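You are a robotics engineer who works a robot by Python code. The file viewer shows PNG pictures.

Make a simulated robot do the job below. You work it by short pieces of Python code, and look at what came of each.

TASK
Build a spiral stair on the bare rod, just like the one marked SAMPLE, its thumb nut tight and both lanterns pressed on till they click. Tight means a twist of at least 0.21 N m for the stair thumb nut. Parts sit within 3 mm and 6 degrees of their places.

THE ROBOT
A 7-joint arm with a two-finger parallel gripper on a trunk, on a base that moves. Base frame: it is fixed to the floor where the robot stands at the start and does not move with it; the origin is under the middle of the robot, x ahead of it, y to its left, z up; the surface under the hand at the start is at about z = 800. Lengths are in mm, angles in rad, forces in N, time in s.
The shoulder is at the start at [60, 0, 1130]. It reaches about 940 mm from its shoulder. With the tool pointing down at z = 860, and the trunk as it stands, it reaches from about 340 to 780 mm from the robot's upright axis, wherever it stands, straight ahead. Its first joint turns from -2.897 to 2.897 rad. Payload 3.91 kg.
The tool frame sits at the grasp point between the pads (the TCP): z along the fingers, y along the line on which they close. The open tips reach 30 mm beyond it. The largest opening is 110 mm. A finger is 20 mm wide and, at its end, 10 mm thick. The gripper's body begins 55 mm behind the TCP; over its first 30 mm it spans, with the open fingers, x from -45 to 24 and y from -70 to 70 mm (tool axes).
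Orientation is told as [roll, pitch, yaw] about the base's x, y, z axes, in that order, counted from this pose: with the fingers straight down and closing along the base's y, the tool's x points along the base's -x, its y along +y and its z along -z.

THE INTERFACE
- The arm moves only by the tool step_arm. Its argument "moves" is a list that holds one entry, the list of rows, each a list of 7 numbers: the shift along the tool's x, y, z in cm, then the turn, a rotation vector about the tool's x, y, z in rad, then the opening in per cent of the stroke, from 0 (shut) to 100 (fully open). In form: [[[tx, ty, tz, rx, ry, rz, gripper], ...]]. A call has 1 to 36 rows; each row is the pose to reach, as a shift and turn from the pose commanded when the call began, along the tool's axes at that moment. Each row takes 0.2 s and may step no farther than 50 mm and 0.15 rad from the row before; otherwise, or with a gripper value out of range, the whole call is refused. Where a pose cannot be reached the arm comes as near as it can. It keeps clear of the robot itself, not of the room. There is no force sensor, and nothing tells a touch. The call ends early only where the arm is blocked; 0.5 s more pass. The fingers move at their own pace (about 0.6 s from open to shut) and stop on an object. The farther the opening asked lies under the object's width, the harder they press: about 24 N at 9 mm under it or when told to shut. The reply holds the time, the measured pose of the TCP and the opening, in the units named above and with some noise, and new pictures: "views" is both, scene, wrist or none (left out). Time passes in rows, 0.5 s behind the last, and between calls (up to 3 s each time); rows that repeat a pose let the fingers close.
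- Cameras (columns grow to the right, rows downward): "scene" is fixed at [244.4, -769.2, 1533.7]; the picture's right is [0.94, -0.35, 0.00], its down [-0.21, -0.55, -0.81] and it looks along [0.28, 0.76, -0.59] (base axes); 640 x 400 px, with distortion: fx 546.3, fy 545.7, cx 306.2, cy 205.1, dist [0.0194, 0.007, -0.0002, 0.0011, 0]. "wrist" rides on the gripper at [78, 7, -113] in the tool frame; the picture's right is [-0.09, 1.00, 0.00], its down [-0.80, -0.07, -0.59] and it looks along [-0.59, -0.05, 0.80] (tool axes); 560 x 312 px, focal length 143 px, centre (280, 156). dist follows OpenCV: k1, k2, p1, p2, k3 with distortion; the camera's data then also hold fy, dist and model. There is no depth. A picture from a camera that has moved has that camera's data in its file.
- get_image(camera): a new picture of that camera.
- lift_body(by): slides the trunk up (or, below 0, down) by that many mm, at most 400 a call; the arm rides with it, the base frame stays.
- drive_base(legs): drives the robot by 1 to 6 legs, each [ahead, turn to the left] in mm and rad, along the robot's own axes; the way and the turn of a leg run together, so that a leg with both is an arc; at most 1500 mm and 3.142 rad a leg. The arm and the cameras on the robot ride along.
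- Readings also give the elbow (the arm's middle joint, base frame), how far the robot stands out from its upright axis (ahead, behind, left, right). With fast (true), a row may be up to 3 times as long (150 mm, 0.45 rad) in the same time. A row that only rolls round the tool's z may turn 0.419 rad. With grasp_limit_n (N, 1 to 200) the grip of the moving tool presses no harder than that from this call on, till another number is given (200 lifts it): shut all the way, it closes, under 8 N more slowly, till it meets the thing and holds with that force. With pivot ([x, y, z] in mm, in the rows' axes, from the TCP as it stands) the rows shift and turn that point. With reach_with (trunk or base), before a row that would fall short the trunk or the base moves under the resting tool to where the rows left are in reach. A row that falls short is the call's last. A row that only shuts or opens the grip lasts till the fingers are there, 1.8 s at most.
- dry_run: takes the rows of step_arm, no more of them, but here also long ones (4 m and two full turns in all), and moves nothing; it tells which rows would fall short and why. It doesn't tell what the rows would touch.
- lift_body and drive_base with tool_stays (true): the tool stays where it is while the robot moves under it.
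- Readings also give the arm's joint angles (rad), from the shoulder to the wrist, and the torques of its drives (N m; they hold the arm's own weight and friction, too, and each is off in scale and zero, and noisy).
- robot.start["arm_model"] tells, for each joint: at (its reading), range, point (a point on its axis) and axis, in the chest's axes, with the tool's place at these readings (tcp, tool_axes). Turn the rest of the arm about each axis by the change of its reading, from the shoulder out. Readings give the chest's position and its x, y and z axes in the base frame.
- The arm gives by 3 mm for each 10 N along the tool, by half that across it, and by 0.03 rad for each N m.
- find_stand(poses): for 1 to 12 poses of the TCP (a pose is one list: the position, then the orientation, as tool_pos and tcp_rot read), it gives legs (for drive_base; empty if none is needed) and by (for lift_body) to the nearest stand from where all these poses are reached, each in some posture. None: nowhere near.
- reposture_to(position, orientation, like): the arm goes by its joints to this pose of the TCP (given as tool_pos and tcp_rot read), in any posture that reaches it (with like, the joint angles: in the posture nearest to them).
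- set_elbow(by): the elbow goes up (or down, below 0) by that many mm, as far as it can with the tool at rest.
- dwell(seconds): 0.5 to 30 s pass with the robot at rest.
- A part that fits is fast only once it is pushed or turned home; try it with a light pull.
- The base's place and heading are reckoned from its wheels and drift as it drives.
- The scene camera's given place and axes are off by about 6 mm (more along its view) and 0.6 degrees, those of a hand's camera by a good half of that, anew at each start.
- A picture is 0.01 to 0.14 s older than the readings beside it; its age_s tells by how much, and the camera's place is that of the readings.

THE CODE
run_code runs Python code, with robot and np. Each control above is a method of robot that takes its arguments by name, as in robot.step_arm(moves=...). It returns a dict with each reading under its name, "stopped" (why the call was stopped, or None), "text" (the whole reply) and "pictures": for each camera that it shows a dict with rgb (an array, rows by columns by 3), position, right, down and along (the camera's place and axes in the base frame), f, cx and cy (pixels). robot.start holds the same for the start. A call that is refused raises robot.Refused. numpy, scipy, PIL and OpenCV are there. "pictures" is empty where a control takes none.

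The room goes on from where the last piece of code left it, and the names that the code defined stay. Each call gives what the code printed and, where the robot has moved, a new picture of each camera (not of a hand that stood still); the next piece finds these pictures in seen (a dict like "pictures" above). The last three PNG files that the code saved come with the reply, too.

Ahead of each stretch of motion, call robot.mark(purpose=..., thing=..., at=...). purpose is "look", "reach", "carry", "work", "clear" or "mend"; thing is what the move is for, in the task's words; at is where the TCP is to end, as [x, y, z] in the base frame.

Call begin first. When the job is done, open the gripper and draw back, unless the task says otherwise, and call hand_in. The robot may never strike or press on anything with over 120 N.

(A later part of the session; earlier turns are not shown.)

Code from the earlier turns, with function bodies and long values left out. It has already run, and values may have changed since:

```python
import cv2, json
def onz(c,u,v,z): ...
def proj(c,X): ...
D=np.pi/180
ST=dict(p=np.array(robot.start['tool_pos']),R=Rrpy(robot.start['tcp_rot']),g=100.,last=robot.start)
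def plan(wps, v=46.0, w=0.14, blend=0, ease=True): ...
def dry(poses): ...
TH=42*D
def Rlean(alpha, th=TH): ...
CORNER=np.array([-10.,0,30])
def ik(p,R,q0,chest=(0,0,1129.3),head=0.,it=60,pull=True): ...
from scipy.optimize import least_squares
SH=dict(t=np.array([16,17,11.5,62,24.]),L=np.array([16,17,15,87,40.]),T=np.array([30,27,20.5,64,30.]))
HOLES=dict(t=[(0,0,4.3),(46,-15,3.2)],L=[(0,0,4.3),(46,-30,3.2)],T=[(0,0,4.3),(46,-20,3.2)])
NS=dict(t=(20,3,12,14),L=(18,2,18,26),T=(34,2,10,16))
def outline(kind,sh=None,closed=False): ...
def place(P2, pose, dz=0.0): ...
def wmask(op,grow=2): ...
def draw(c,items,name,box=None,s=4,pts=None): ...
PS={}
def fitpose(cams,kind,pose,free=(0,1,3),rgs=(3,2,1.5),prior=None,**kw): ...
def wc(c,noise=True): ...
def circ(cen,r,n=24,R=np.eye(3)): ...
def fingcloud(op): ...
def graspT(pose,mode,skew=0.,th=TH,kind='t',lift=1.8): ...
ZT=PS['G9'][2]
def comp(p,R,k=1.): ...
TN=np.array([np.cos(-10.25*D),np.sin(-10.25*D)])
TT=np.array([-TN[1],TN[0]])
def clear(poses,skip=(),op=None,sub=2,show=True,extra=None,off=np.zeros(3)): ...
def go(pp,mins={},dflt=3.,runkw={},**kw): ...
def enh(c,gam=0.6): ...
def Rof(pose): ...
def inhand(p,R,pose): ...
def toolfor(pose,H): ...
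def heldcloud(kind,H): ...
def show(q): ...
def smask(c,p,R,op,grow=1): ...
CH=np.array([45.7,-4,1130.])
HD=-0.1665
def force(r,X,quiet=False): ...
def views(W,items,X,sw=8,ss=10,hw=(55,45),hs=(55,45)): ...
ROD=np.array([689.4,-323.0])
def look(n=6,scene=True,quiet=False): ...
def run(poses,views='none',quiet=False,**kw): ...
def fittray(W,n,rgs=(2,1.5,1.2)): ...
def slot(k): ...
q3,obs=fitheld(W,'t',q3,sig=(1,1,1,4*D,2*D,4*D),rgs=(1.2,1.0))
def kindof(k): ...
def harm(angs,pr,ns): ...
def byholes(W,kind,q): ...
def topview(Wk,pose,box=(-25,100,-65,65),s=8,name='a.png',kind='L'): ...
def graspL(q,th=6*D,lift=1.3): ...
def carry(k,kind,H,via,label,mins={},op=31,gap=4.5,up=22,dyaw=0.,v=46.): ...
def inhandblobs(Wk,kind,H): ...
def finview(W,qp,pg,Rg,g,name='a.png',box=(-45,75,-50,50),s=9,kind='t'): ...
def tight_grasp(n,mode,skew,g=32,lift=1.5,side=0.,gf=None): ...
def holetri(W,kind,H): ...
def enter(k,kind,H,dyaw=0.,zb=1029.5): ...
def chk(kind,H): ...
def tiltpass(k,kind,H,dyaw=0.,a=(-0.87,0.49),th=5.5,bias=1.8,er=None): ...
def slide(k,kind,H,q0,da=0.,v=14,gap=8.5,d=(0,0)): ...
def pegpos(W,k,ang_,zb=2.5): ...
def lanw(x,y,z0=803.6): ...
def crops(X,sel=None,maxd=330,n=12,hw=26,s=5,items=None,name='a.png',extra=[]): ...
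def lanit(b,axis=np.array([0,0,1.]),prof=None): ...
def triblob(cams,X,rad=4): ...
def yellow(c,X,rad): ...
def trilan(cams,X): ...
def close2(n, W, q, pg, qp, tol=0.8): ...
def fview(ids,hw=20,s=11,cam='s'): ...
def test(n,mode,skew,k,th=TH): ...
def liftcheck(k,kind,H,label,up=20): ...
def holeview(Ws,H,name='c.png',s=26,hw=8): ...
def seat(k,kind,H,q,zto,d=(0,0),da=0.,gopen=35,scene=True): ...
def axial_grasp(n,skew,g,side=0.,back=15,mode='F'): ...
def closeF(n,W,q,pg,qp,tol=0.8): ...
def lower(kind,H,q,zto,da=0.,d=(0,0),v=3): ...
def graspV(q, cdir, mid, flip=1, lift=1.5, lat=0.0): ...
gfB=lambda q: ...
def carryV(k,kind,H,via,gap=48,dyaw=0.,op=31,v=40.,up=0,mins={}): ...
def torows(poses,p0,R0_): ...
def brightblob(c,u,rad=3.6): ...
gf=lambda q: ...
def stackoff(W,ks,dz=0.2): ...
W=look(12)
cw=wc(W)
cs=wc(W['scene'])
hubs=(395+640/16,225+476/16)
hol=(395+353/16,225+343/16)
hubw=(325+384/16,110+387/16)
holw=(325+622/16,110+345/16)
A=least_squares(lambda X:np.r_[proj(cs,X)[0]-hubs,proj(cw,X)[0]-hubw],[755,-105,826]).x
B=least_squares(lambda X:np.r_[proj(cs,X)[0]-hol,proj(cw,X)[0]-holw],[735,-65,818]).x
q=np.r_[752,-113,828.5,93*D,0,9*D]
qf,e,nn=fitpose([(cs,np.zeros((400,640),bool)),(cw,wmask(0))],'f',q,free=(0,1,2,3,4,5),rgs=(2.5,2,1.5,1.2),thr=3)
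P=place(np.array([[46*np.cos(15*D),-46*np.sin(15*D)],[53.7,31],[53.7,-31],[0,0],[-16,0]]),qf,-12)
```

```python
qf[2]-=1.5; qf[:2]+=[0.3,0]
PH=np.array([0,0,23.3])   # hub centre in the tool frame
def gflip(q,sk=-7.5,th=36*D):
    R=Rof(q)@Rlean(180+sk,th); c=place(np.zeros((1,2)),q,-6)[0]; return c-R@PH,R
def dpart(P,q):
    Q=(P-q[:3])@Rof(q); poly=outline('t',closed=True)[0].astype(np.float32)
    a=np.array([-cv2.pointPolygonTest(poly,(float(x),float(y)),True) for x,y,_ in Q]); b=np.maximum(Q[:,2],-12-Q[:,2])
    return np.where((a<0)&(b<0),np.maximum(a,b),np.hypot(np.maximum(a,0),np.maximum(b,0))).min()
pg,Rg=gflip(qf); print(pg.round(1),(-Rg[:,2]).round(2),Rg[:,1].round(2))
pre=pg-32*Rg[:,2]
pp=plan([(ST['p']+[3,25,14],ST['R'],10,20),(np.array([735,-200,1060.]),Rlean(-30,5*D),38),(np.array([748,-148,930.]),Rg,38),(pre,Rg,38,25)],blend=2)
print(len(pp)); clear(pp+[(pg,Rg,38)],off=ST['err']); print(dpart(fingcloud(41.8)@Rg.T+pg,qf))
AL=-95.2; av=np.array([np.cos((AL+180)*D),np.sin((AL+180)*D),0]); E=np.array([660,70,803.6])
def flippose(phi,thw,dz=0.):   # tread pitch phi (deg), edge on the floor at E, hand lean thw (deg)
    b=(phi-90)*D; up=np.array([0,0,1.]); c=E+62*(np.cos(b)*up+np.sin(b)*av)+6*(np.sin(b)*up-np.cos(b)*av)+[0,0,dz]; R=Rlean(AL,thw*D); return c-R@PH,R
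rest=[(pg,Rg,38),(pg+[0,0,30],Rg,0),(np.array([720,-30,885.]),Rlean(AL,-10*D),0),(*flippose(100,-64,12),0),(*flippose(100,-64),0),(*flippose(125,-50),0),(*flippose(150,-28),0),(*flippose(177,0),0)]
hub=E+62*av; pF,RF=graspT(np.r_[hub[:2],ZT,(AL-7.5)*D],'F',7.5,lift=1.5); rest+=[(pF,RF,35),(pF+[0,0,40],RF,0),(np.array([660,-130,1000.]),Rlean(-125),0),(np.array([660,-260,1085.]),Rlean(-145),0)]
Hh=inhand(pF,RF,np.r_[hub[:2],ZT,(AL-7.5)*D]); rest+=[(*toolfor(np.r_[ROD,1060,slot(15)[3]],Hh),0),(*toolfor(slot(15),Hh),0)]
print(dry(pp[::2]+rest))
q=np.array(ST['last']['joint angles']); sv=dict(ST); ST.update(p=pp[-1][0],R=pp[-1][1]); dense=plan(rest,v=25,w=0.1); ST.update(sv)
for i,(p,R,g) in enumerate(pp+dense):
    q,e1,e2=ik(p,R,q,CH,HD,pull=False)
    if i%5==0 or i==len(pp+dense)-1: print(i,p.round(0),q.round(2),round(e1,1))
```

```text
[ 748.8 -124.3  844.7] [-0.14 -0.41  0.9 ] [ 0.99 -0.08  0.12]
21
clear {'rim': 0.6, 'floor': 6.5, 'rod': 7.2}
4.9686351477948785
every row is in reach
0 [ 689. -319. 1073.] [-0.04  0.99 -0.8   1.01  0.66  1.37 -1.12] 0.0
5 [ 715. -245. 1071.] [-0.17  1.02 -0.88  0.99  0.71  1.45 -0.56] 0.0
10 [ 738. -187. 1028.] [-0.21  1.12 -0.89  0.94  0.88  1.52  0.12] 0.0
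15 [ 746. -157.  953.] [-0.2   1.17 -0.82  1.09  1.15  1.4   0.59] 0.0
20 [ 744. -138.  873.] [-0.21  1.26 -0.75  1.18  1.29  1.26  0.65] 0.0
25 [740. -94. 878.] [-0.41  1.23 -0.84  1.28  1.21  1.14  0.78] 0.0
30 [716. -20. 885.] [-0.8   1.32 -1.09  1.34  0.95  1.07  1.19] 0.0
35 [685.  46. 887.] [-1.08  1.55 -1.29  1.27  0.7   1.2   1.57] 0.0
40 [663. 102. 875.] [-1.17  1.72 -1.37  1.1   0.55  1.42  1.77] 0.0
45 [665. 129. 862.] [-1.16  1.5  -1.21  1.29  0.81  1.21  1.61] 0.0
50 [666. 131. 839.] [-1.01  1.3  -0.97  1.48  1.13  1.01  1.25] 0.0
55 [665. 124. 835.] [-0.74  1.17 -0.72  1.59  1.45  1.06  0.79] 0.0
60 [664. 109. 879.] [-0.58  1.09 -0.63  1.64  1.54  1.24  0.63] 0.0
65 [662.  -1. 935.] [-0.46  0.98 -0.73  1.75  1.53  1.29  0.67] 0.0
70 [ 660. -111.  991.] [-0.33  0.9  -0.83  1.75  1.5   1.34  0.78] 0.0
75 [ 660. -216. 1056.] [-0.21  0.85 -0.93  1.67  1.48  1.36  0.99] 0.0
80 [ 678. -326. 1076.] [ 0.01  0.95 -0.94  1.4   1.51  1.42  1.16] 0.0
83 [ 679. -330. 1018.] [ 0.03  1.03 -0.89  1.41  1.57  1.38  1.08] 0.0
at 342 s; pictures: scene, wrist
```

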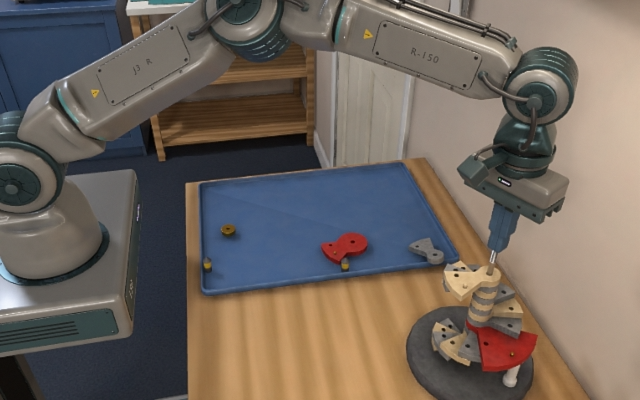

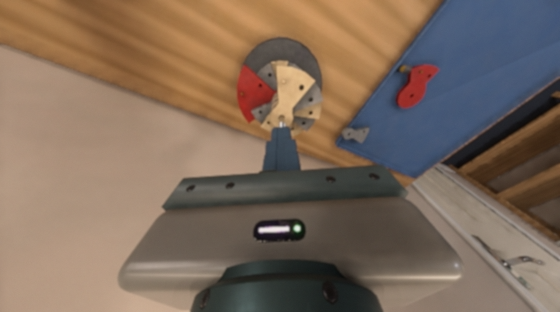

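```python
PH=np.array([0,0,24.3]); pg,Rg=gflip(qf); pre=pg-28*Rg[:,2]
pp=plan([(ST['p']+[3,25,14],ST['R'],10,20),(np.array([735,-200,1060.]),Rlean(-30,5*D),38),(np.array([744,-150,925.]),Rg,38),(pre,Rg,38,20)],blend=2)
robot.mark(purpose='mend',thing='fallen grey tread (layer 15)',at=list(map(float,pg)))
r=go(pp,off=ST['err']); W=look(8); cw=wc(W); cs=wc(W['scene'])
q2,e,nn=fitpose([(cs,smask(cs,W['p'],W['R'],W['op'])),(cw,wmask(W['op']))],'f',qf,free=(0,1,2,3,4,5),rgs=(2.5,2,1.5,1.2),thr=3); print(show(q2),e,nn)
P=place(np.array([[46*np.cos(15*D),-46*np.sin(15*D)],[53.7,31],[0,0]]),q2,-12); print(P.round(1),(P[:,:2]@TT).round(1))
views(W,[('f',q2)],place(np.array([[22.,0]]),q2)[0],hw=(50,45),hs=(38,28),ss=14,sw=10)
```

```text
clear {'rod': 7.2}
t 346.6 open 41.4 q [-0.21  1.25 -0.74  1.18  1.28  1.25  0.65] chest z 1128.8
at [ 743.63 -136.51  872.26] err [-1.08 -0.25  1.46] [ 0.11 -0.02  0.23]
[ 752.49 -112.36  829.69   92.72   -5.39   11.25] 0.1604428621855732 48
[[ 763.9  -70.4  810.4]
 [ 720.9  -63.8  804.6]
 [ 753.7 -114.6  818. ]] [66.6 65.5 21.3]
at 347 s; pictures: scene, wrist, a.png, b.png
```

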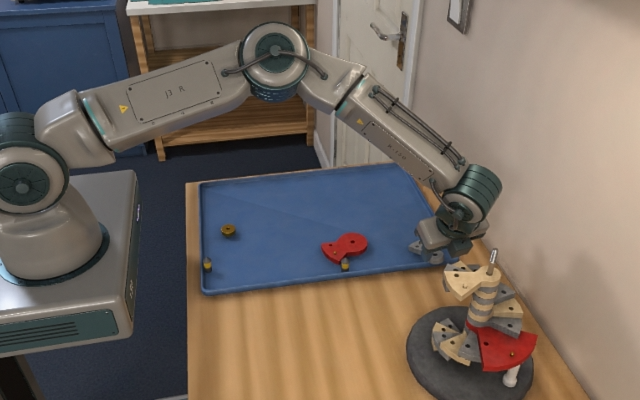

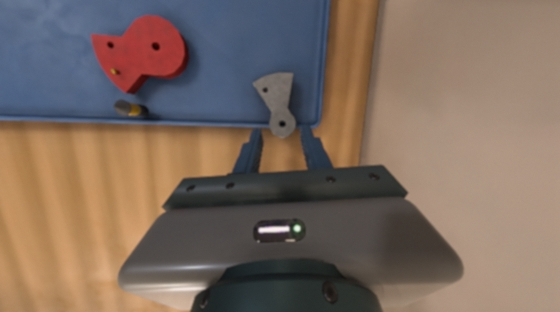

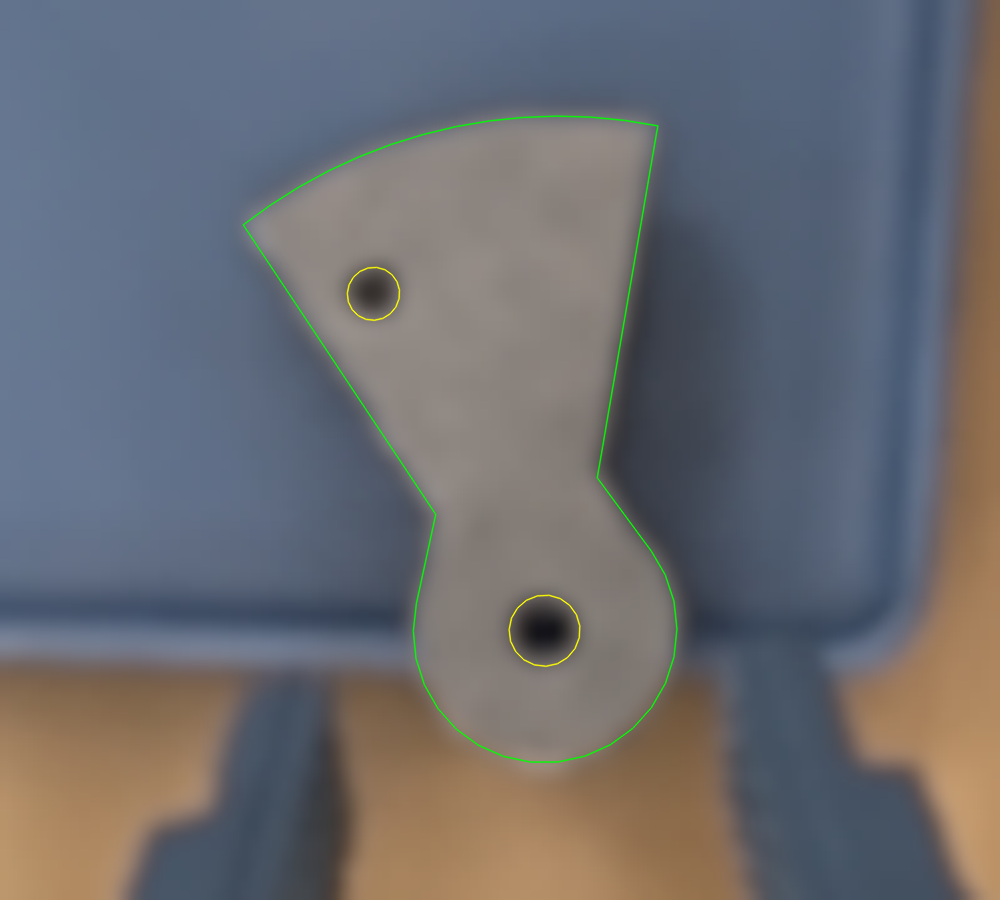

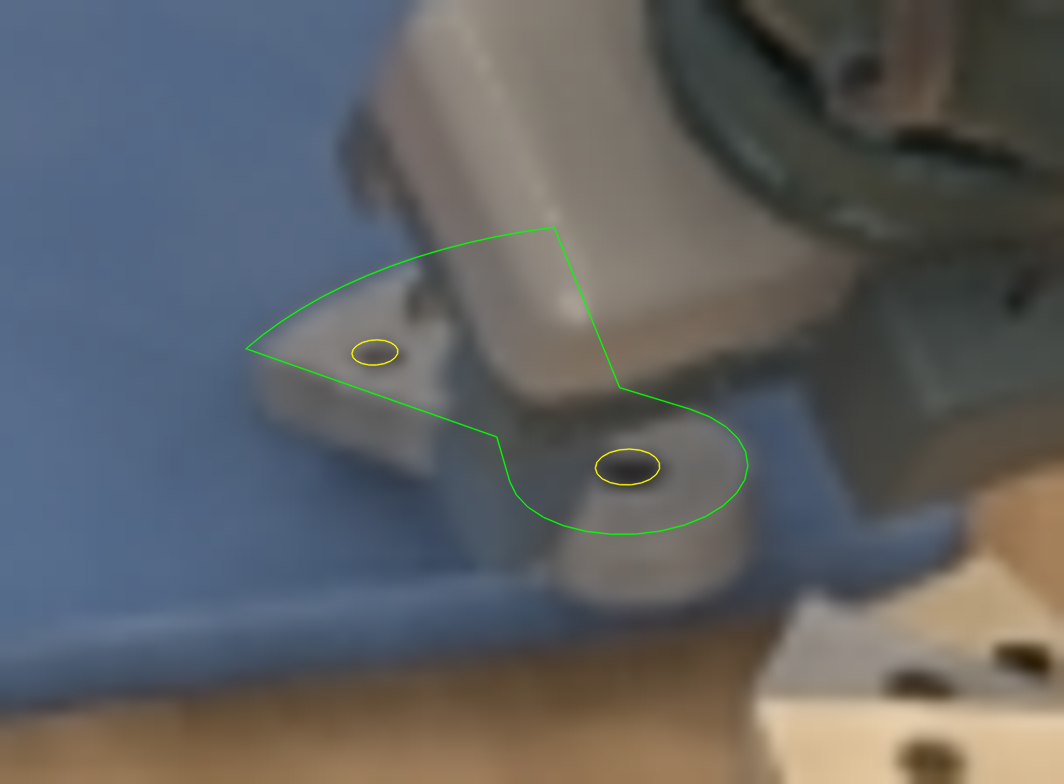

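```python
qf=q2.copy(); qf[2]-=0.5; pg,Rg=gflip(qf); ST['err']=ST['err']*[0.7,1,0.5]; pc,Rc=comp(pg,Rg)
r=go(plan([(pc-10*Rg[:,2],Rc,38,12),(pc,Rc,38,4)],blend=0.7),{'rim':0.7},off=ST['err']); W=look(); print('off',(W['p']-pg).round(2)); force(r,pg)
cw=wc(W); q3,e,nn=fitpose([(cw,wmask(W['op']))],'f',qf,free=(0,1,3),rgs=(2,1.5,1.2),thr=3); print(show(q3),e,nn)
print('hub centre in tool',(W['R'].T@(place(np.zeros((1,2)),q3,-6)[0]-W['p'])).round(2))
views(W,[('f',q3)],place(np.array([[22.,0]]),q3)[0],hw=(50,50),hs=(38,28),ss=14,sw=9)
```

```text
clear {'rim': -0.0, 'floor': 6.7}
NOT RUN {'rim': -0.0} every row is in reach
Traceback (most recent call last):
  File "code225", line 3, in <module>
    r=go(plan([(pc-10*Rg[:,2],Rc,38,12),(pc,Rc,38,4)],blend=0.7),{'rim':0.7},off=ST['err']); W=look(); print('off',(W['p']-pg).round(2)); force(r,pg)
  File "code35", line 29, in go
    if bad or 'every row' not in t: print('NOT RUN',bad,t); raise RuntimeError('path flagged')
                                                            ^^^^^^^^^^^^^^^^^^^^^^^^^^^^^^^^^^
RuntimeError: path flagged
at 347 s; pictures: scene, wrist
```

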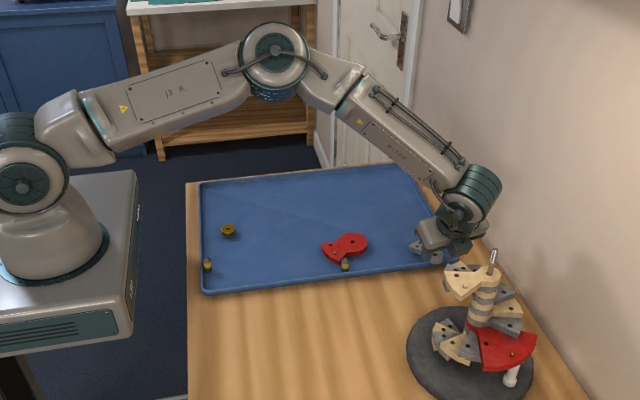

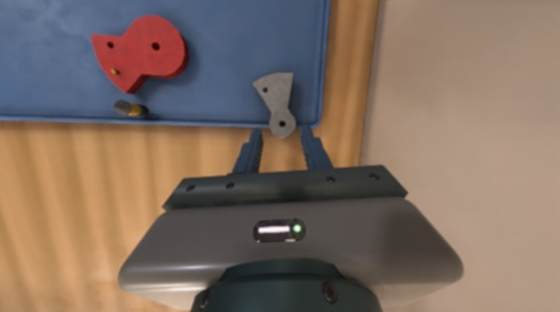

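```python
PH=np.array([1.5,0,25.0]); pg,Rg=gflip(qf); pc,Rc=comp(pg,Rg)
r=go(plan([(pc-10*Rg[:,2],Rc,38,12),(pc,Rc,38,4)],blend=0.7),{'rim':0.7},off=ST['err']); W=look(); print('off',(W['p']-pg).round(2)); force(r,pg)
cw=wc(W); q3,e,nn=fitpose([(cw,wmask(W['op']))],'f',qf,free=(0,1,3),rgs=(2,1.5,1.2),thr=3); print(show(q3),e,nn)
print('hub centre in tool',(W['R'].T@(place(np.zeros((1,2)),q3,-6)[0]-W['p'])).round(2))
views(W,[('f',q3)],place(np.array([[22.,0]]),q3)[0],hw=(50,50),hs=(38,28),ss=14,sw=9)
```

```text
clear {'rim': 0.9, 'floor': 6.7}
t 348.1 open 41.4 q [-0.22  1.31 -0.74  1.14  1.32  1.24  0.65] chest z 1130.2
at [ 750.79 -124.99  846.72] err [0.39 0.16 2.36] [ 0.16 -0.14  0.12]
off [1.14 0.41 1.62]
F on hand [-1.1 -1.4  4.2] dtau [-1.04  2.56  1.1   0.16  0.02 -0.11  0.05]
[ 753.29 -112.11  829.19   91.96   -5.39   11.25] 0.2537342437873134 44
hub centre in tool [ 0.62 -0.61 26.33]
at 348 s; pictures: scene, wrist, a.png, b.png
```

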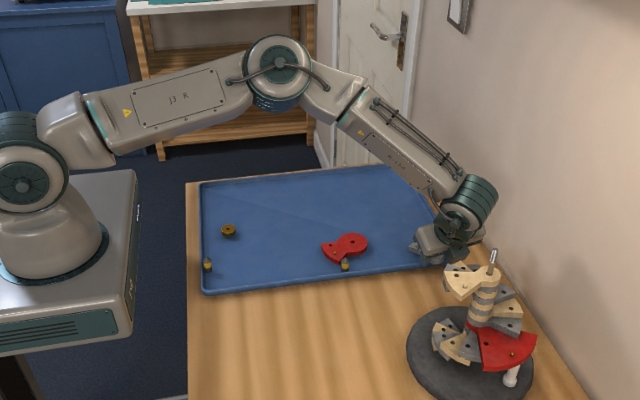

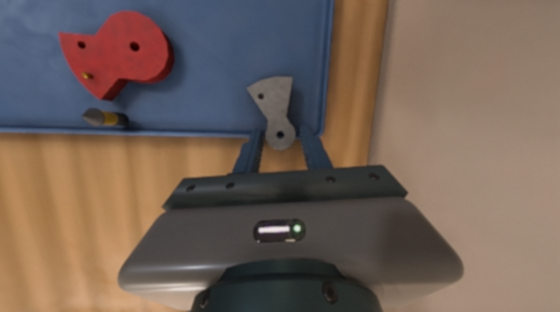

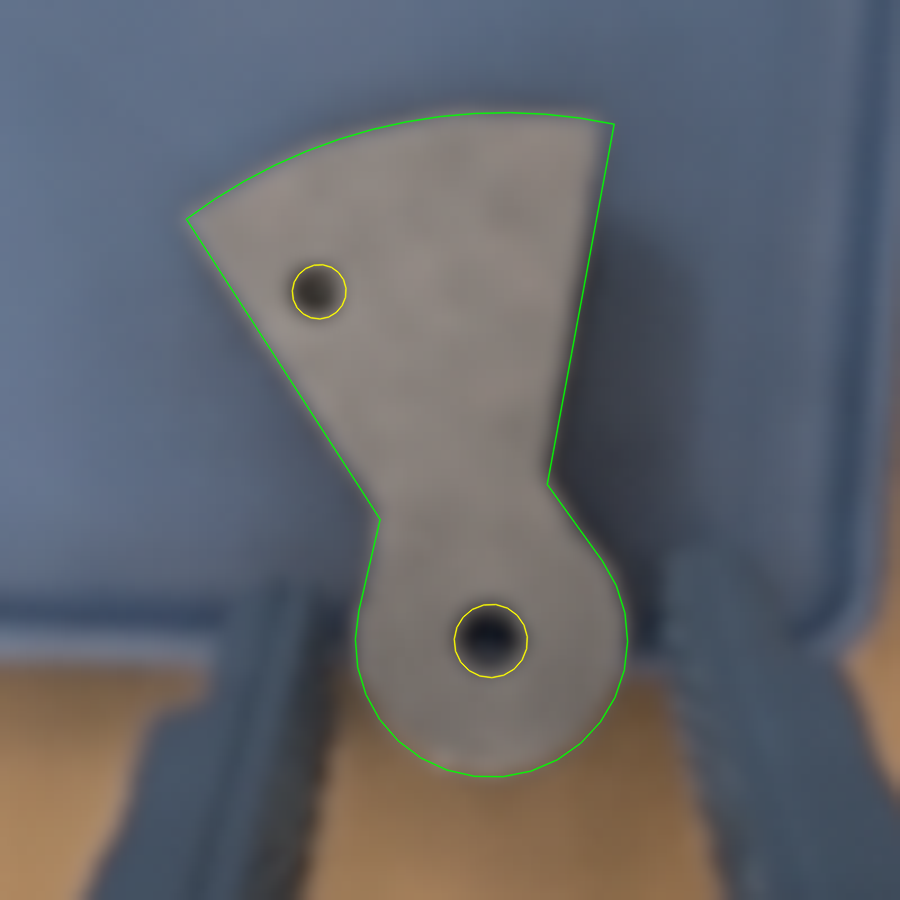

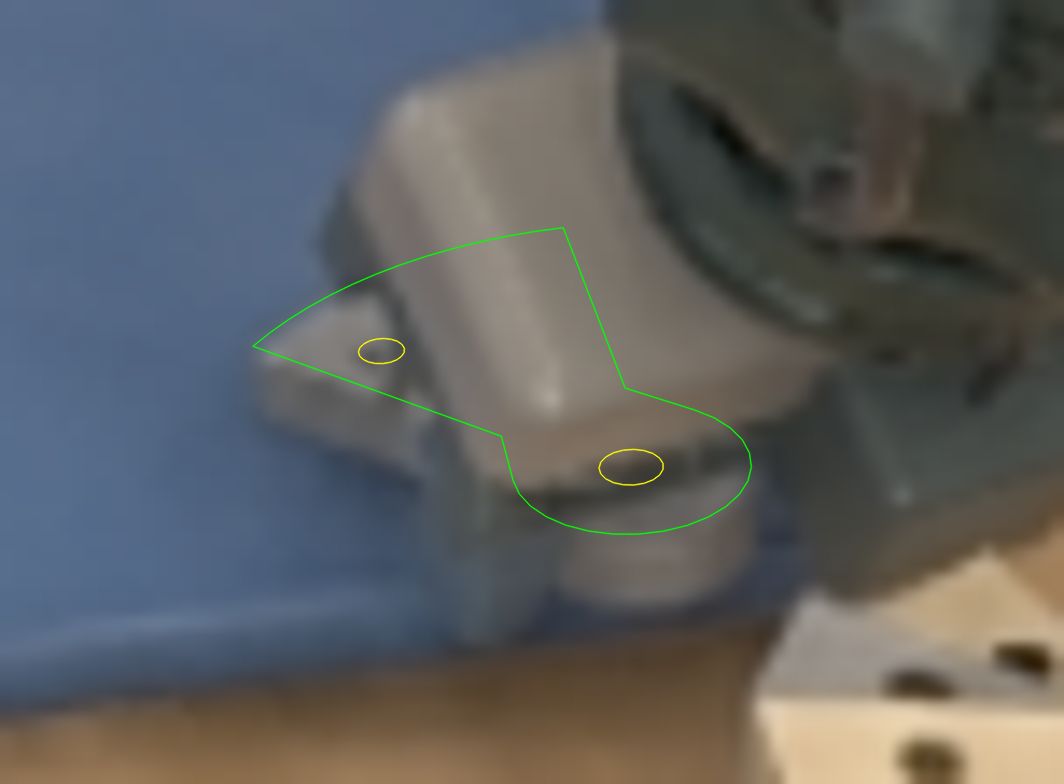

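```python
r=run([(ST['p']-0.6*Rg[:,1]+[0,0,0.6],ST['R'],0)]); W=look(); cw=wc(W); print(W['op'])
q3,e,nn=fitpose([(cw,wmask(W['op'],1))],'f',q3,free=(0,1,3),rgs=(2,1.5,1.2),thr=3); print(show(q3),e,nn)
Hf=inhand(W['p'],W['R'],q3); PH=W['R'].T@(place(np.zeros((1,2)),q3,-6)[0]-W['p']); print(PH.round(2),'axis in tool',Hf[0][:,0].round(3))
assert 29<W['op']<32.5
hc=np.vstack([heldcloud('t',Hf),(np.array([[44.4,-11.9,-18.]])@Hf[0].T+Hf[1])])
PH[1]=0
pB,RB=flippose(100,-64,9)
pp=plan([(ST['p']+[0,4,22],ST['R'],0,10),(np.array([725,-50,880.]),Rlean(AL,-8*D),0,22),(pB+[5,-12,5],Rlean(AL,-60*D),0,22),(pB,RB,0,10)],blend=1.5,w=0.11)
print(len(pp),[round((hc@R.T+p)[:,2].min()-803.6) for p,R,g in pp]); print('camera low',min((p+R@np.array([78,7,-113]))[2] for p,R,g in pp))
r=go(pp,{'rim':0.3,'floor':1},op=W['op'],extra=hc); W=look(); qq=np.r_[W['p']+W['R']@Hf[1],0]
Mq=W['R']@Hf[0]; Pw=heldcloud('t',Hf)@W['R'].T+W['p']; print(W['op'],'lowest',Pw[:,2].min()-803.6,'axis',Mq[:,0].round(2))
def held3(W,H,kind='f'):
    P=outline('t',closed=True)[0]; it=[np.c_[P,np.zeros(len(P))+z] for z in(0,-12)]+[circ(np.array([r_*np.cos(an*D),r_*np.sin(an*D),0]),rad) for r_,an,rad in HOLES[kind]]
    return [(x@H[0].T+H[1])@W['R'].T+W['p'] for x in it]
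views(W,held3(W,Hf),Pw.mean(0),hw=(55,55),hs=(45,40),ss=11,sw=8)
```

```text
t 348.7 open 30.3 q [-0.22  1.31 -0.73  1.15  1.32  1.24  0.65] chest z 1130.1
at [ 749.48 -124.87  846.67] err [-0.33  0.24  1.77] [ 0.2  -0.02  0.14]
30.3
[ 752.63 -111.06  829.19   90.96   -5.39   11.25] 0.23830664922690645 34
[ 1.47  0.01 26.76] axis in tool [ 0.802 -0.103  0.588]
19 [2, 11, 18, 17, 12, 9, 6, 3, 1, -1, -1, -1, 0, 2, 5, 9, 11, 10, 9]
camera low 867.1805420923907
clear {'rim': 1.1, 'floor': 8.9, 'T': 18.9}
t 352.9 open 30.3 q [-1.18  1.73 -1.39  1.1   0.5   1.44  1.78] chest z 1131.6
at [661.89 100.12 888.91] err [-0.67  1.98  1.16] [ 0.13 -0.14  0.26]
30.3 lowest 10.26217511107518 axis [-0.12 -0.17 -0.98]
at 353 s; pictures: scene, wrist, a.png, b.png
```

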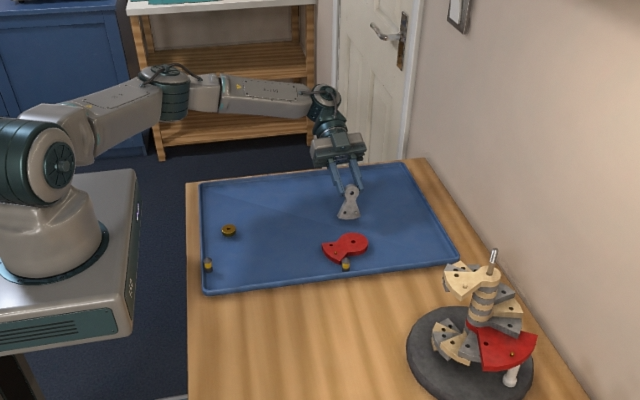

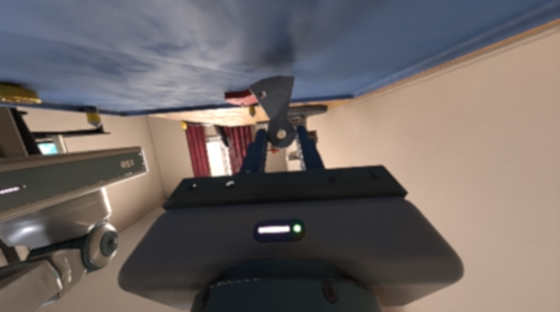

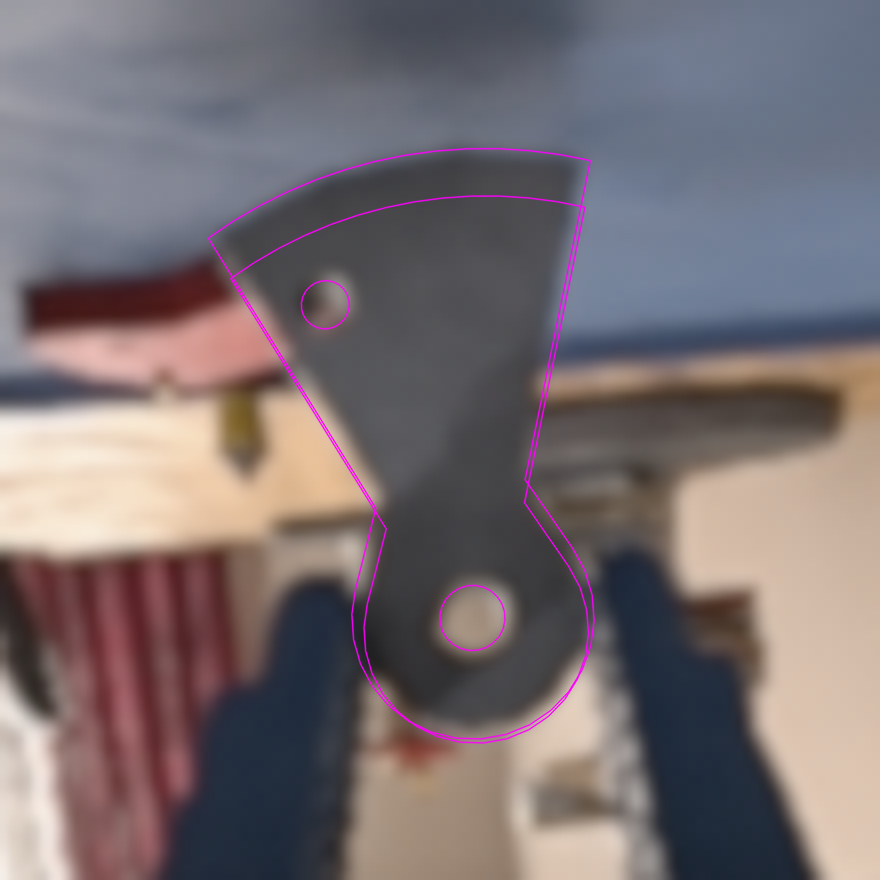

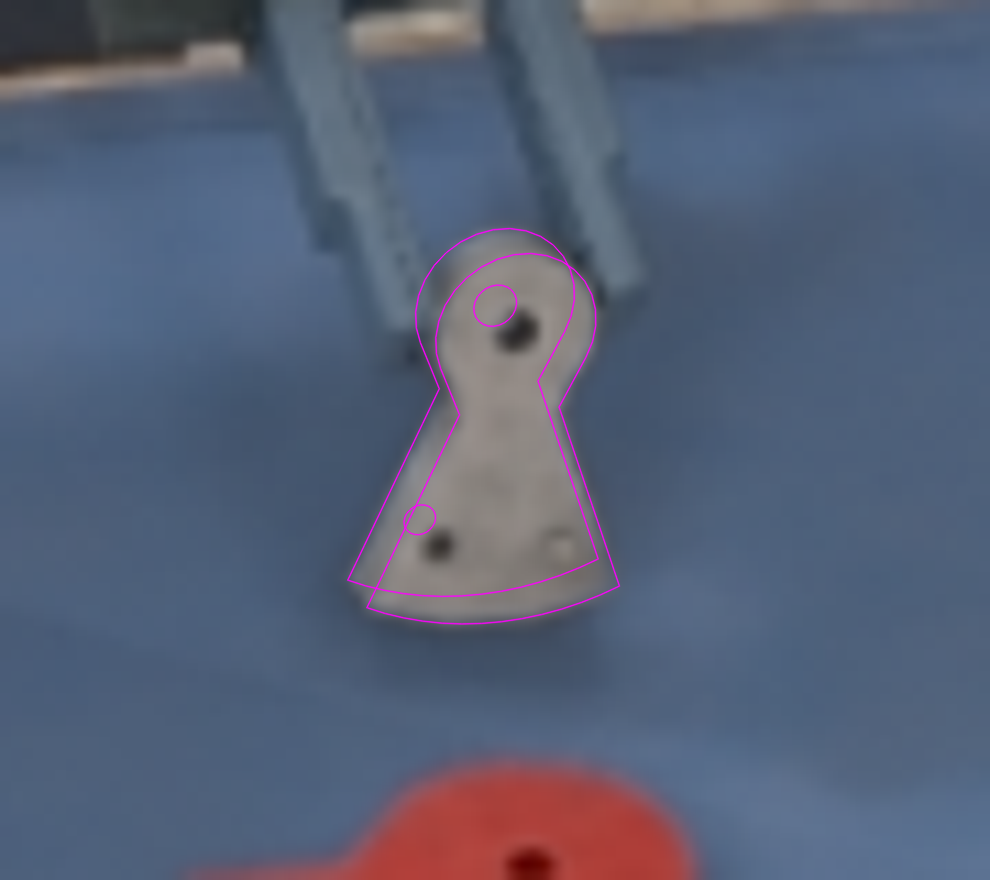

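```python
Wb=W
w=[(*flippose(100,-64,-1.6),0,4)]+[(*flippose(ph,th,dz),0,6) for ph,th,dz in((108,-64,-1.8),(116,-64,-1.6),(125,-62,-1.4),(135,-54,-1.2),(146,-42,-1),(157,-29,-1),(168,-15,-0.8),(178.5,0,-0.5))]
pp=plan(w,blend=1.0,w=0.11); print(len(pp),'camera low',min((p+R@np.array([78,7,-113]))[2] for p,R,g in pp))
r=go(pp,{'floor':1.5},op=30.3); W=look(); force(r,W['p']+W['R']@PH)
hub=W['p']+W['R']@PH; qq=np.r_[hub[:2],ZT+1,(AL-6)*D]; print(hub,W['op'])
views(W,[('t',qq)],place(np.array([[22.,0]]),qq)[0],hw=(55,50),hs=(45,35),ss=12,sw=8)
```

```text
18 camera low 853.2389524241765
clear {'floor': 3.9, 'rim': 12.3}
t 356.7 open 30.6 q [-1.    1.28 -0.96  1.51  1.18  1.01  1.18] chest z 1127.2
at [664.61 130.76 840.29] err [-0.86  0.65  2.81] [-0.18 -0.13  0.19]
F on hand [ 0.2 -1.3  2.8] dtau [-0.66  1.15  1.35 -0.15  0.21  0.21  0.  ]
[664.80288698 132.13462393 813.52727671] 30.6
at 357 s; pictures: scene, wrist, a.png, b.png
```

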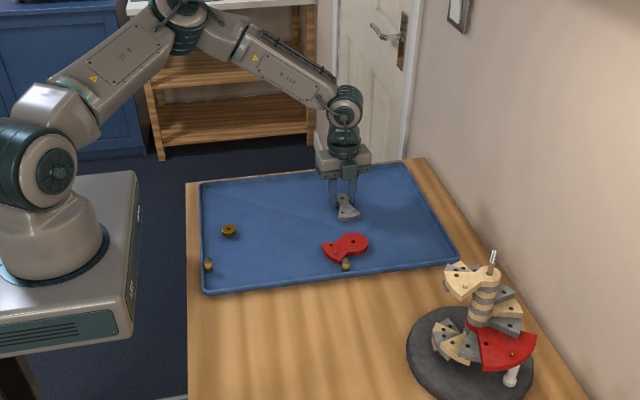

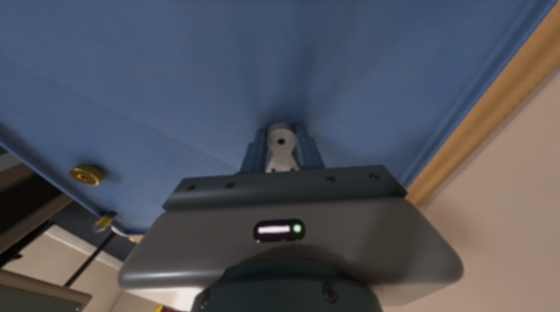

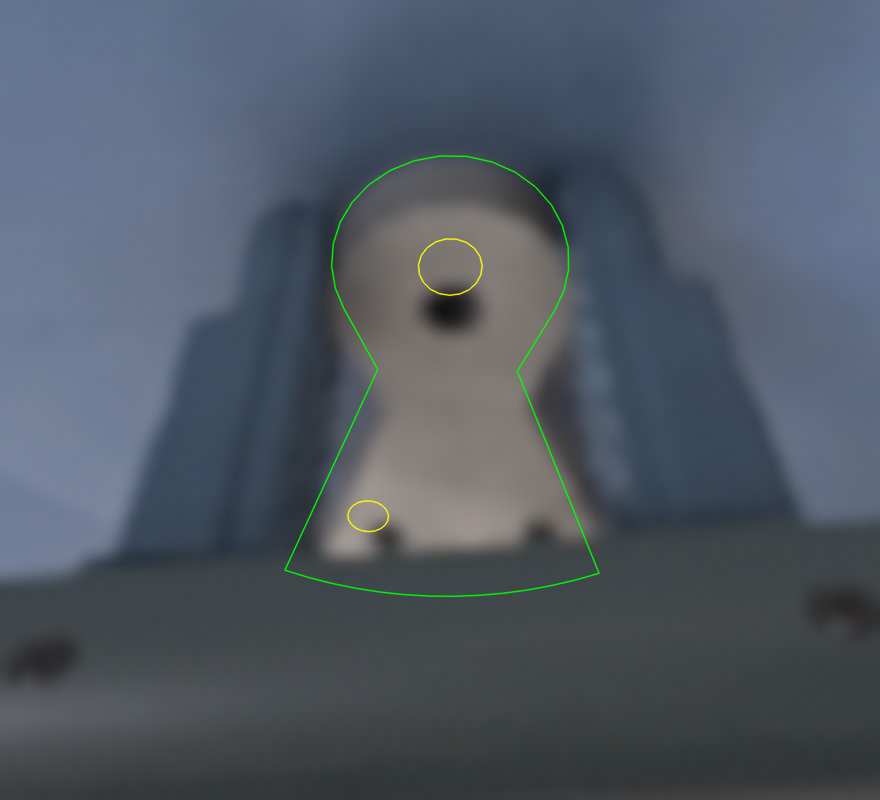

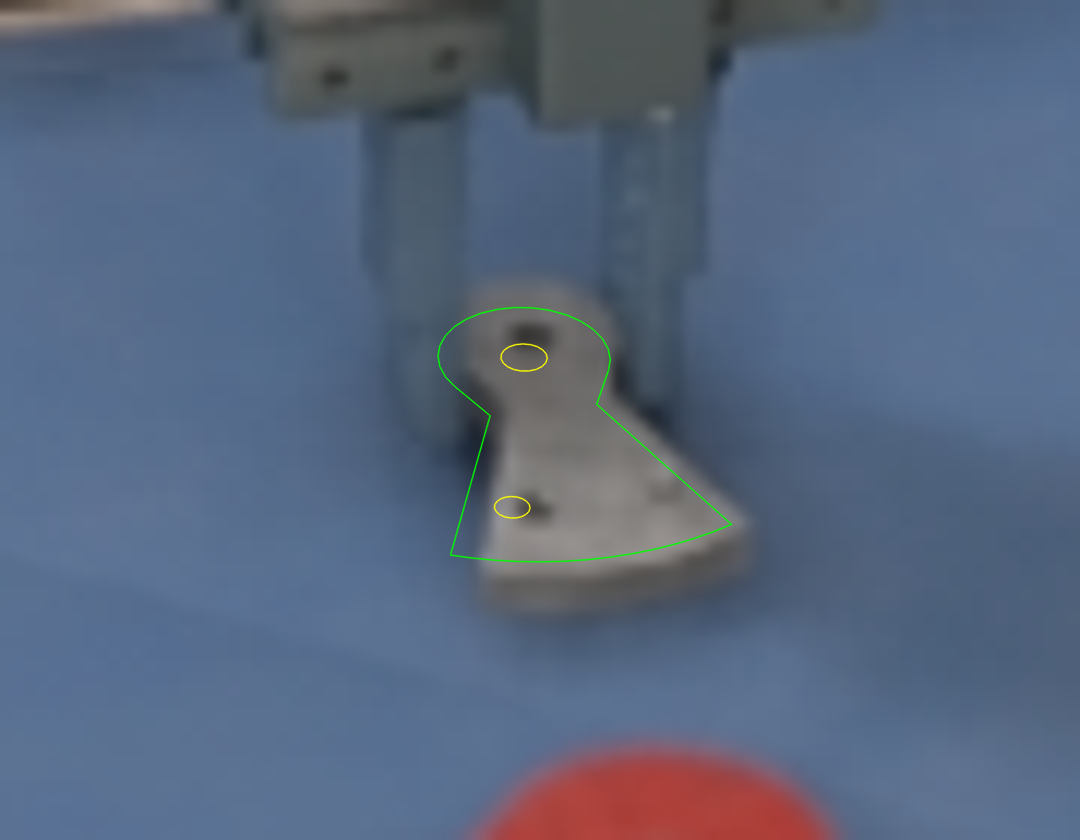

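```python
r=run(plan([(ST['p']+[0,0,-4.5],ST['R'],0,3)],blend=0.5)+[(ST['p']+[0,0,-4.5],ST['R'],37)]); W=look(8); cw=wc(W); cs=wc(W['scene'])
n='G3'; PS[n]=np.r_[664.5,128,ZT,(AL-1)*D]
q,e,nn=fitpose([(cs,smask(cs,W['p'],W['R'],W['op'])),(cw,wmask(W['op']))],'t',PS[n],rgs=(4,3,2,1.5,1.2),thr=3); print(show(q),e,nn); PS[n]=q; qh=byholes(W,'t',q)
views(W,[('t',q)],place(np.array([[22.,0]]),q)[0],hw=(55,50),hs=(45,35),ss=12,sw=8)
```

```text
t 357.8 open 40.9 q [-1.    1.28 -0.96  1.51  1.19  1.01  1.18] chest z 1127.2
at [663.41 131.14 835.55] err [-2.06  1.04  2.57] [0.14 0.09 0.23]
[664.84 131.43 815.59 263.1 ] 0.18127346275946382 92
by holes [664.75 131.43 815.59] -97.7 r 47.74
at 358 s; pictures: scene, wrist, a.png, b.png
```

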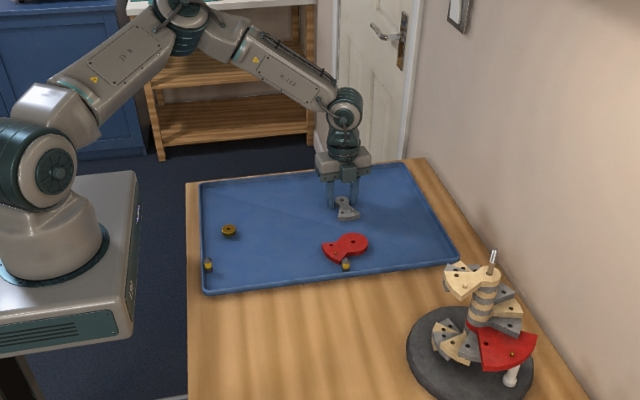

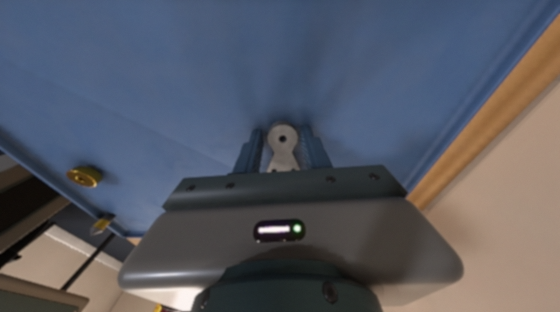

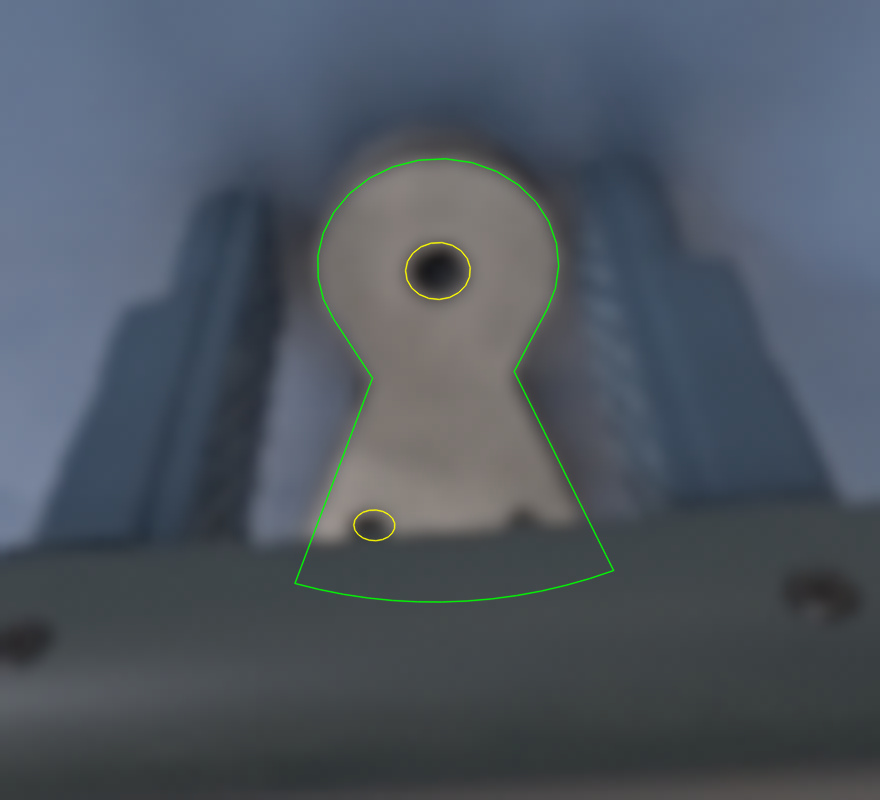

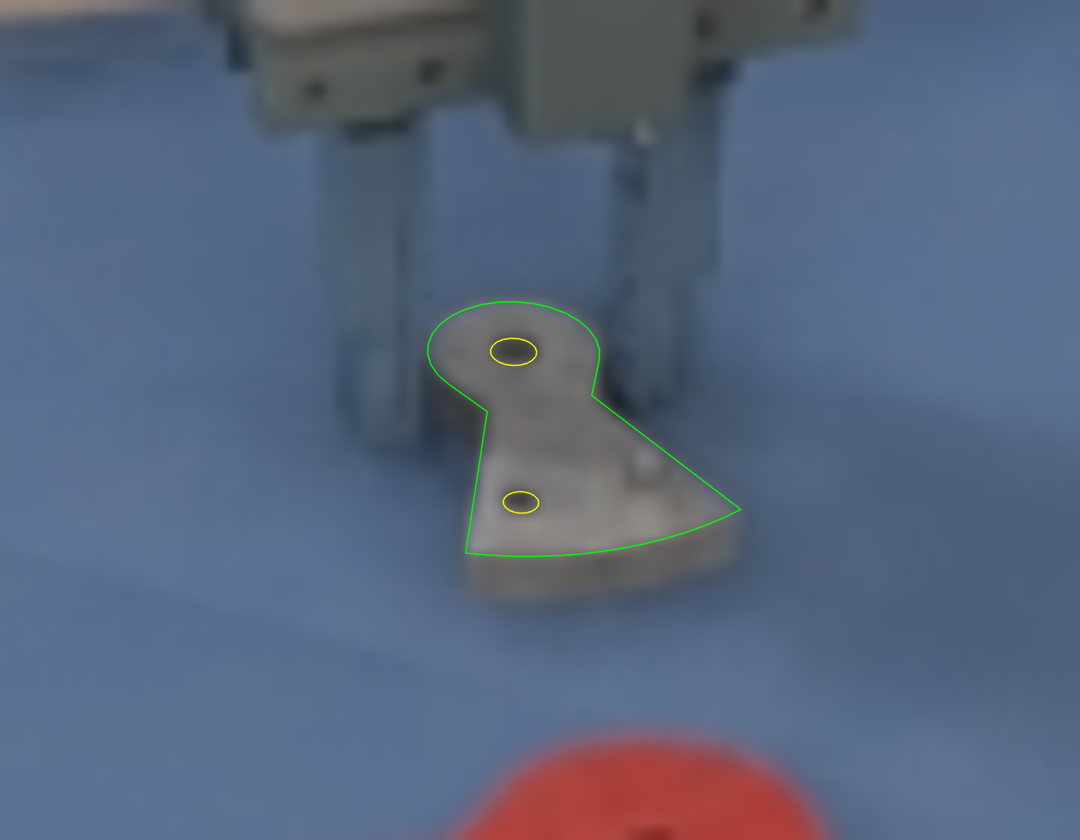

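```python
qp=np.r_[664.8,131.4,ZT,262.9*D]; PS[n]=qp; sk=7.5
pg,Rg=graspT(qp,'F',sk,lift=1.5); er=np.array([-1.0,0.7,1.5]); w=[]
for t,lf in((0.33,4.5),(0.66,4.5),(0.95,3.8)):
    R=Rlean(qp[3]/D+2+(sk-2)*t,TH*t); back=np.array([np.cos(qp[3]),np.sin(qp[3]),0])*10*(1-t)
    w.append((np.r_[qp[:2],803.6+lf]+back-R@CORNER-er,R,37))
w.append((pg-er+[0,0,0.5],Rg,37,3))
r=go(plan(w,blend=0.8,w=0.12),{'floor':1,n:1},off=er); W=look(); print('off',(W['p']-pg).round(2)); force(r,pg); q=fittray(W,n)
finview(W,q,W['p'],W['R'],W['op']/1.1)
```

```text
clear {'floor': 1.2, 'G3': 4.0}
t 359.9 open 40.4 q [-0.57  1.21 -0.62  1.53  1.54  1.28  0.57] chest z 1129.4
at [664.88 119.02 833.97] err [-1.01  0.96  0.9 ] [-0.08  0.01 -0.09]
off [-0.01  0.26 -0.1 ]
F on hand [ 0.1 -1.1  0. ] dtau [-0.92 -0.45  0.29  0.29  0.09  0.07  0.  ]
G3 [665.02 132.22 815.59 261.96] moved [ 0.22  0.82  0.   -0.94] 0.33 29
at 360 s; pictures: scene, wrist, a.png
```

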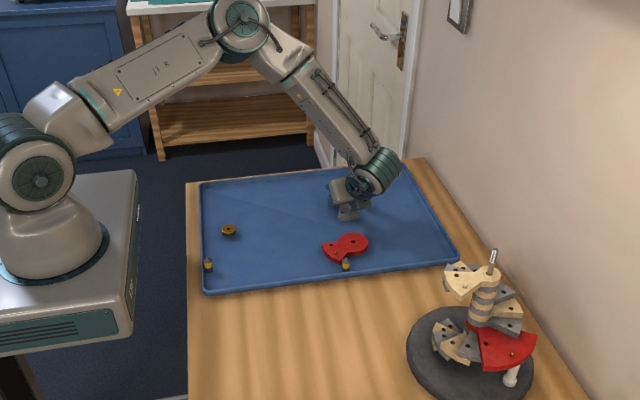

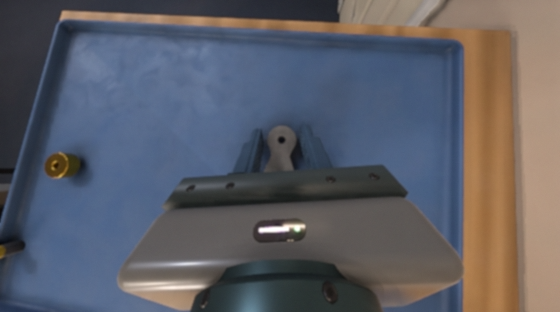

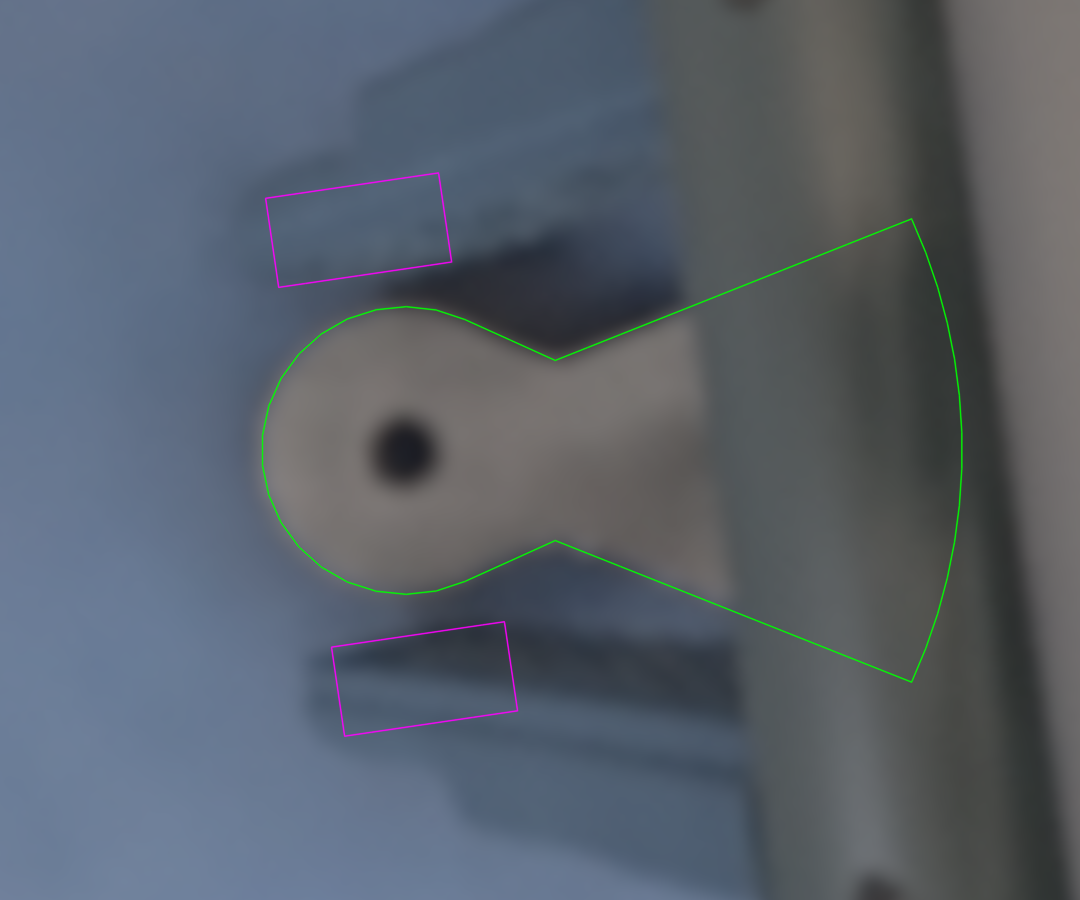

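```python
W,q,H=closeF(n,W,q,pg,qp); sk_=((np.arctan2(-W['R'][1,2],-W['R'][0,2])-q[3])/D+180)%360-180; print('skew',sk_); assert 29.8<W['op']<31.2
q[3]+=(sk_-7.5)*D*0.7; H=inhand(W['p'],W['R'],q)
del PS['G3']; RO=np.array([-0.2,0.3]); dy=0.; k=15
via=[(np.array([690,30,868.]),Rlean(-96),0,24),(np.array([668,-95,985.]),Rlean(-120),0),(np.array([660,-225,1085.]),Rlean(-140),0)]
W,q0=carry(k,'t',H,via,'grey tread (layer 15)',dyaw=dy,up=16,gap=5,v=32)
print(W['op'],inhandblobs(W,'t',H)); holeview([W],H)
views(W,[('t',q0),('t',slot(14))],place(np.array([[20.,0]]),q0)[0])
```

```text
centre by [0.12 0.56 0.1 ]
t 360.5 open 30.5 q [-0.57  1.21 -0.62  1.53  1.54  1.28  0.57] chest z 1129.4
at [664.91 119.16 833.98] err [-0.98  1.1   0.9 ] [-0.08  0.01 -0.09]
[664.8  132.16 815.59 261.58] 14 [664.81 132.38 815.59]
scene hole moved [-0.48 -0.2 ]
H [-2.53 -0.03 22.44] corner z 804.97
skew 8.092782865853053
held-rod 20.8 rows 23
clear {'floor': 3.4, 'rod': 12.8, 'T': 17.5}
t 365.4 open 30.5 q [ 0.01  0.96 -0.94  1.39  1.52  1.43  1.16] chest z 1130.9
at [ 678.66 -329.18 1070.78] err [0.29 1.26 1.  ] [ 0.09 -0.11 -0.01]
by H [ 689.63 -321.91 1052.43  205.69   -0.04    0.14]
30.5 [-0.79 -2.3   0.17  0.85]
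px per mm: +x [ 10.6 -18.6] +y [-18.8 -10.2]
at 365 s; pictures: scene, wrist, c.png, a.png, b.png
```

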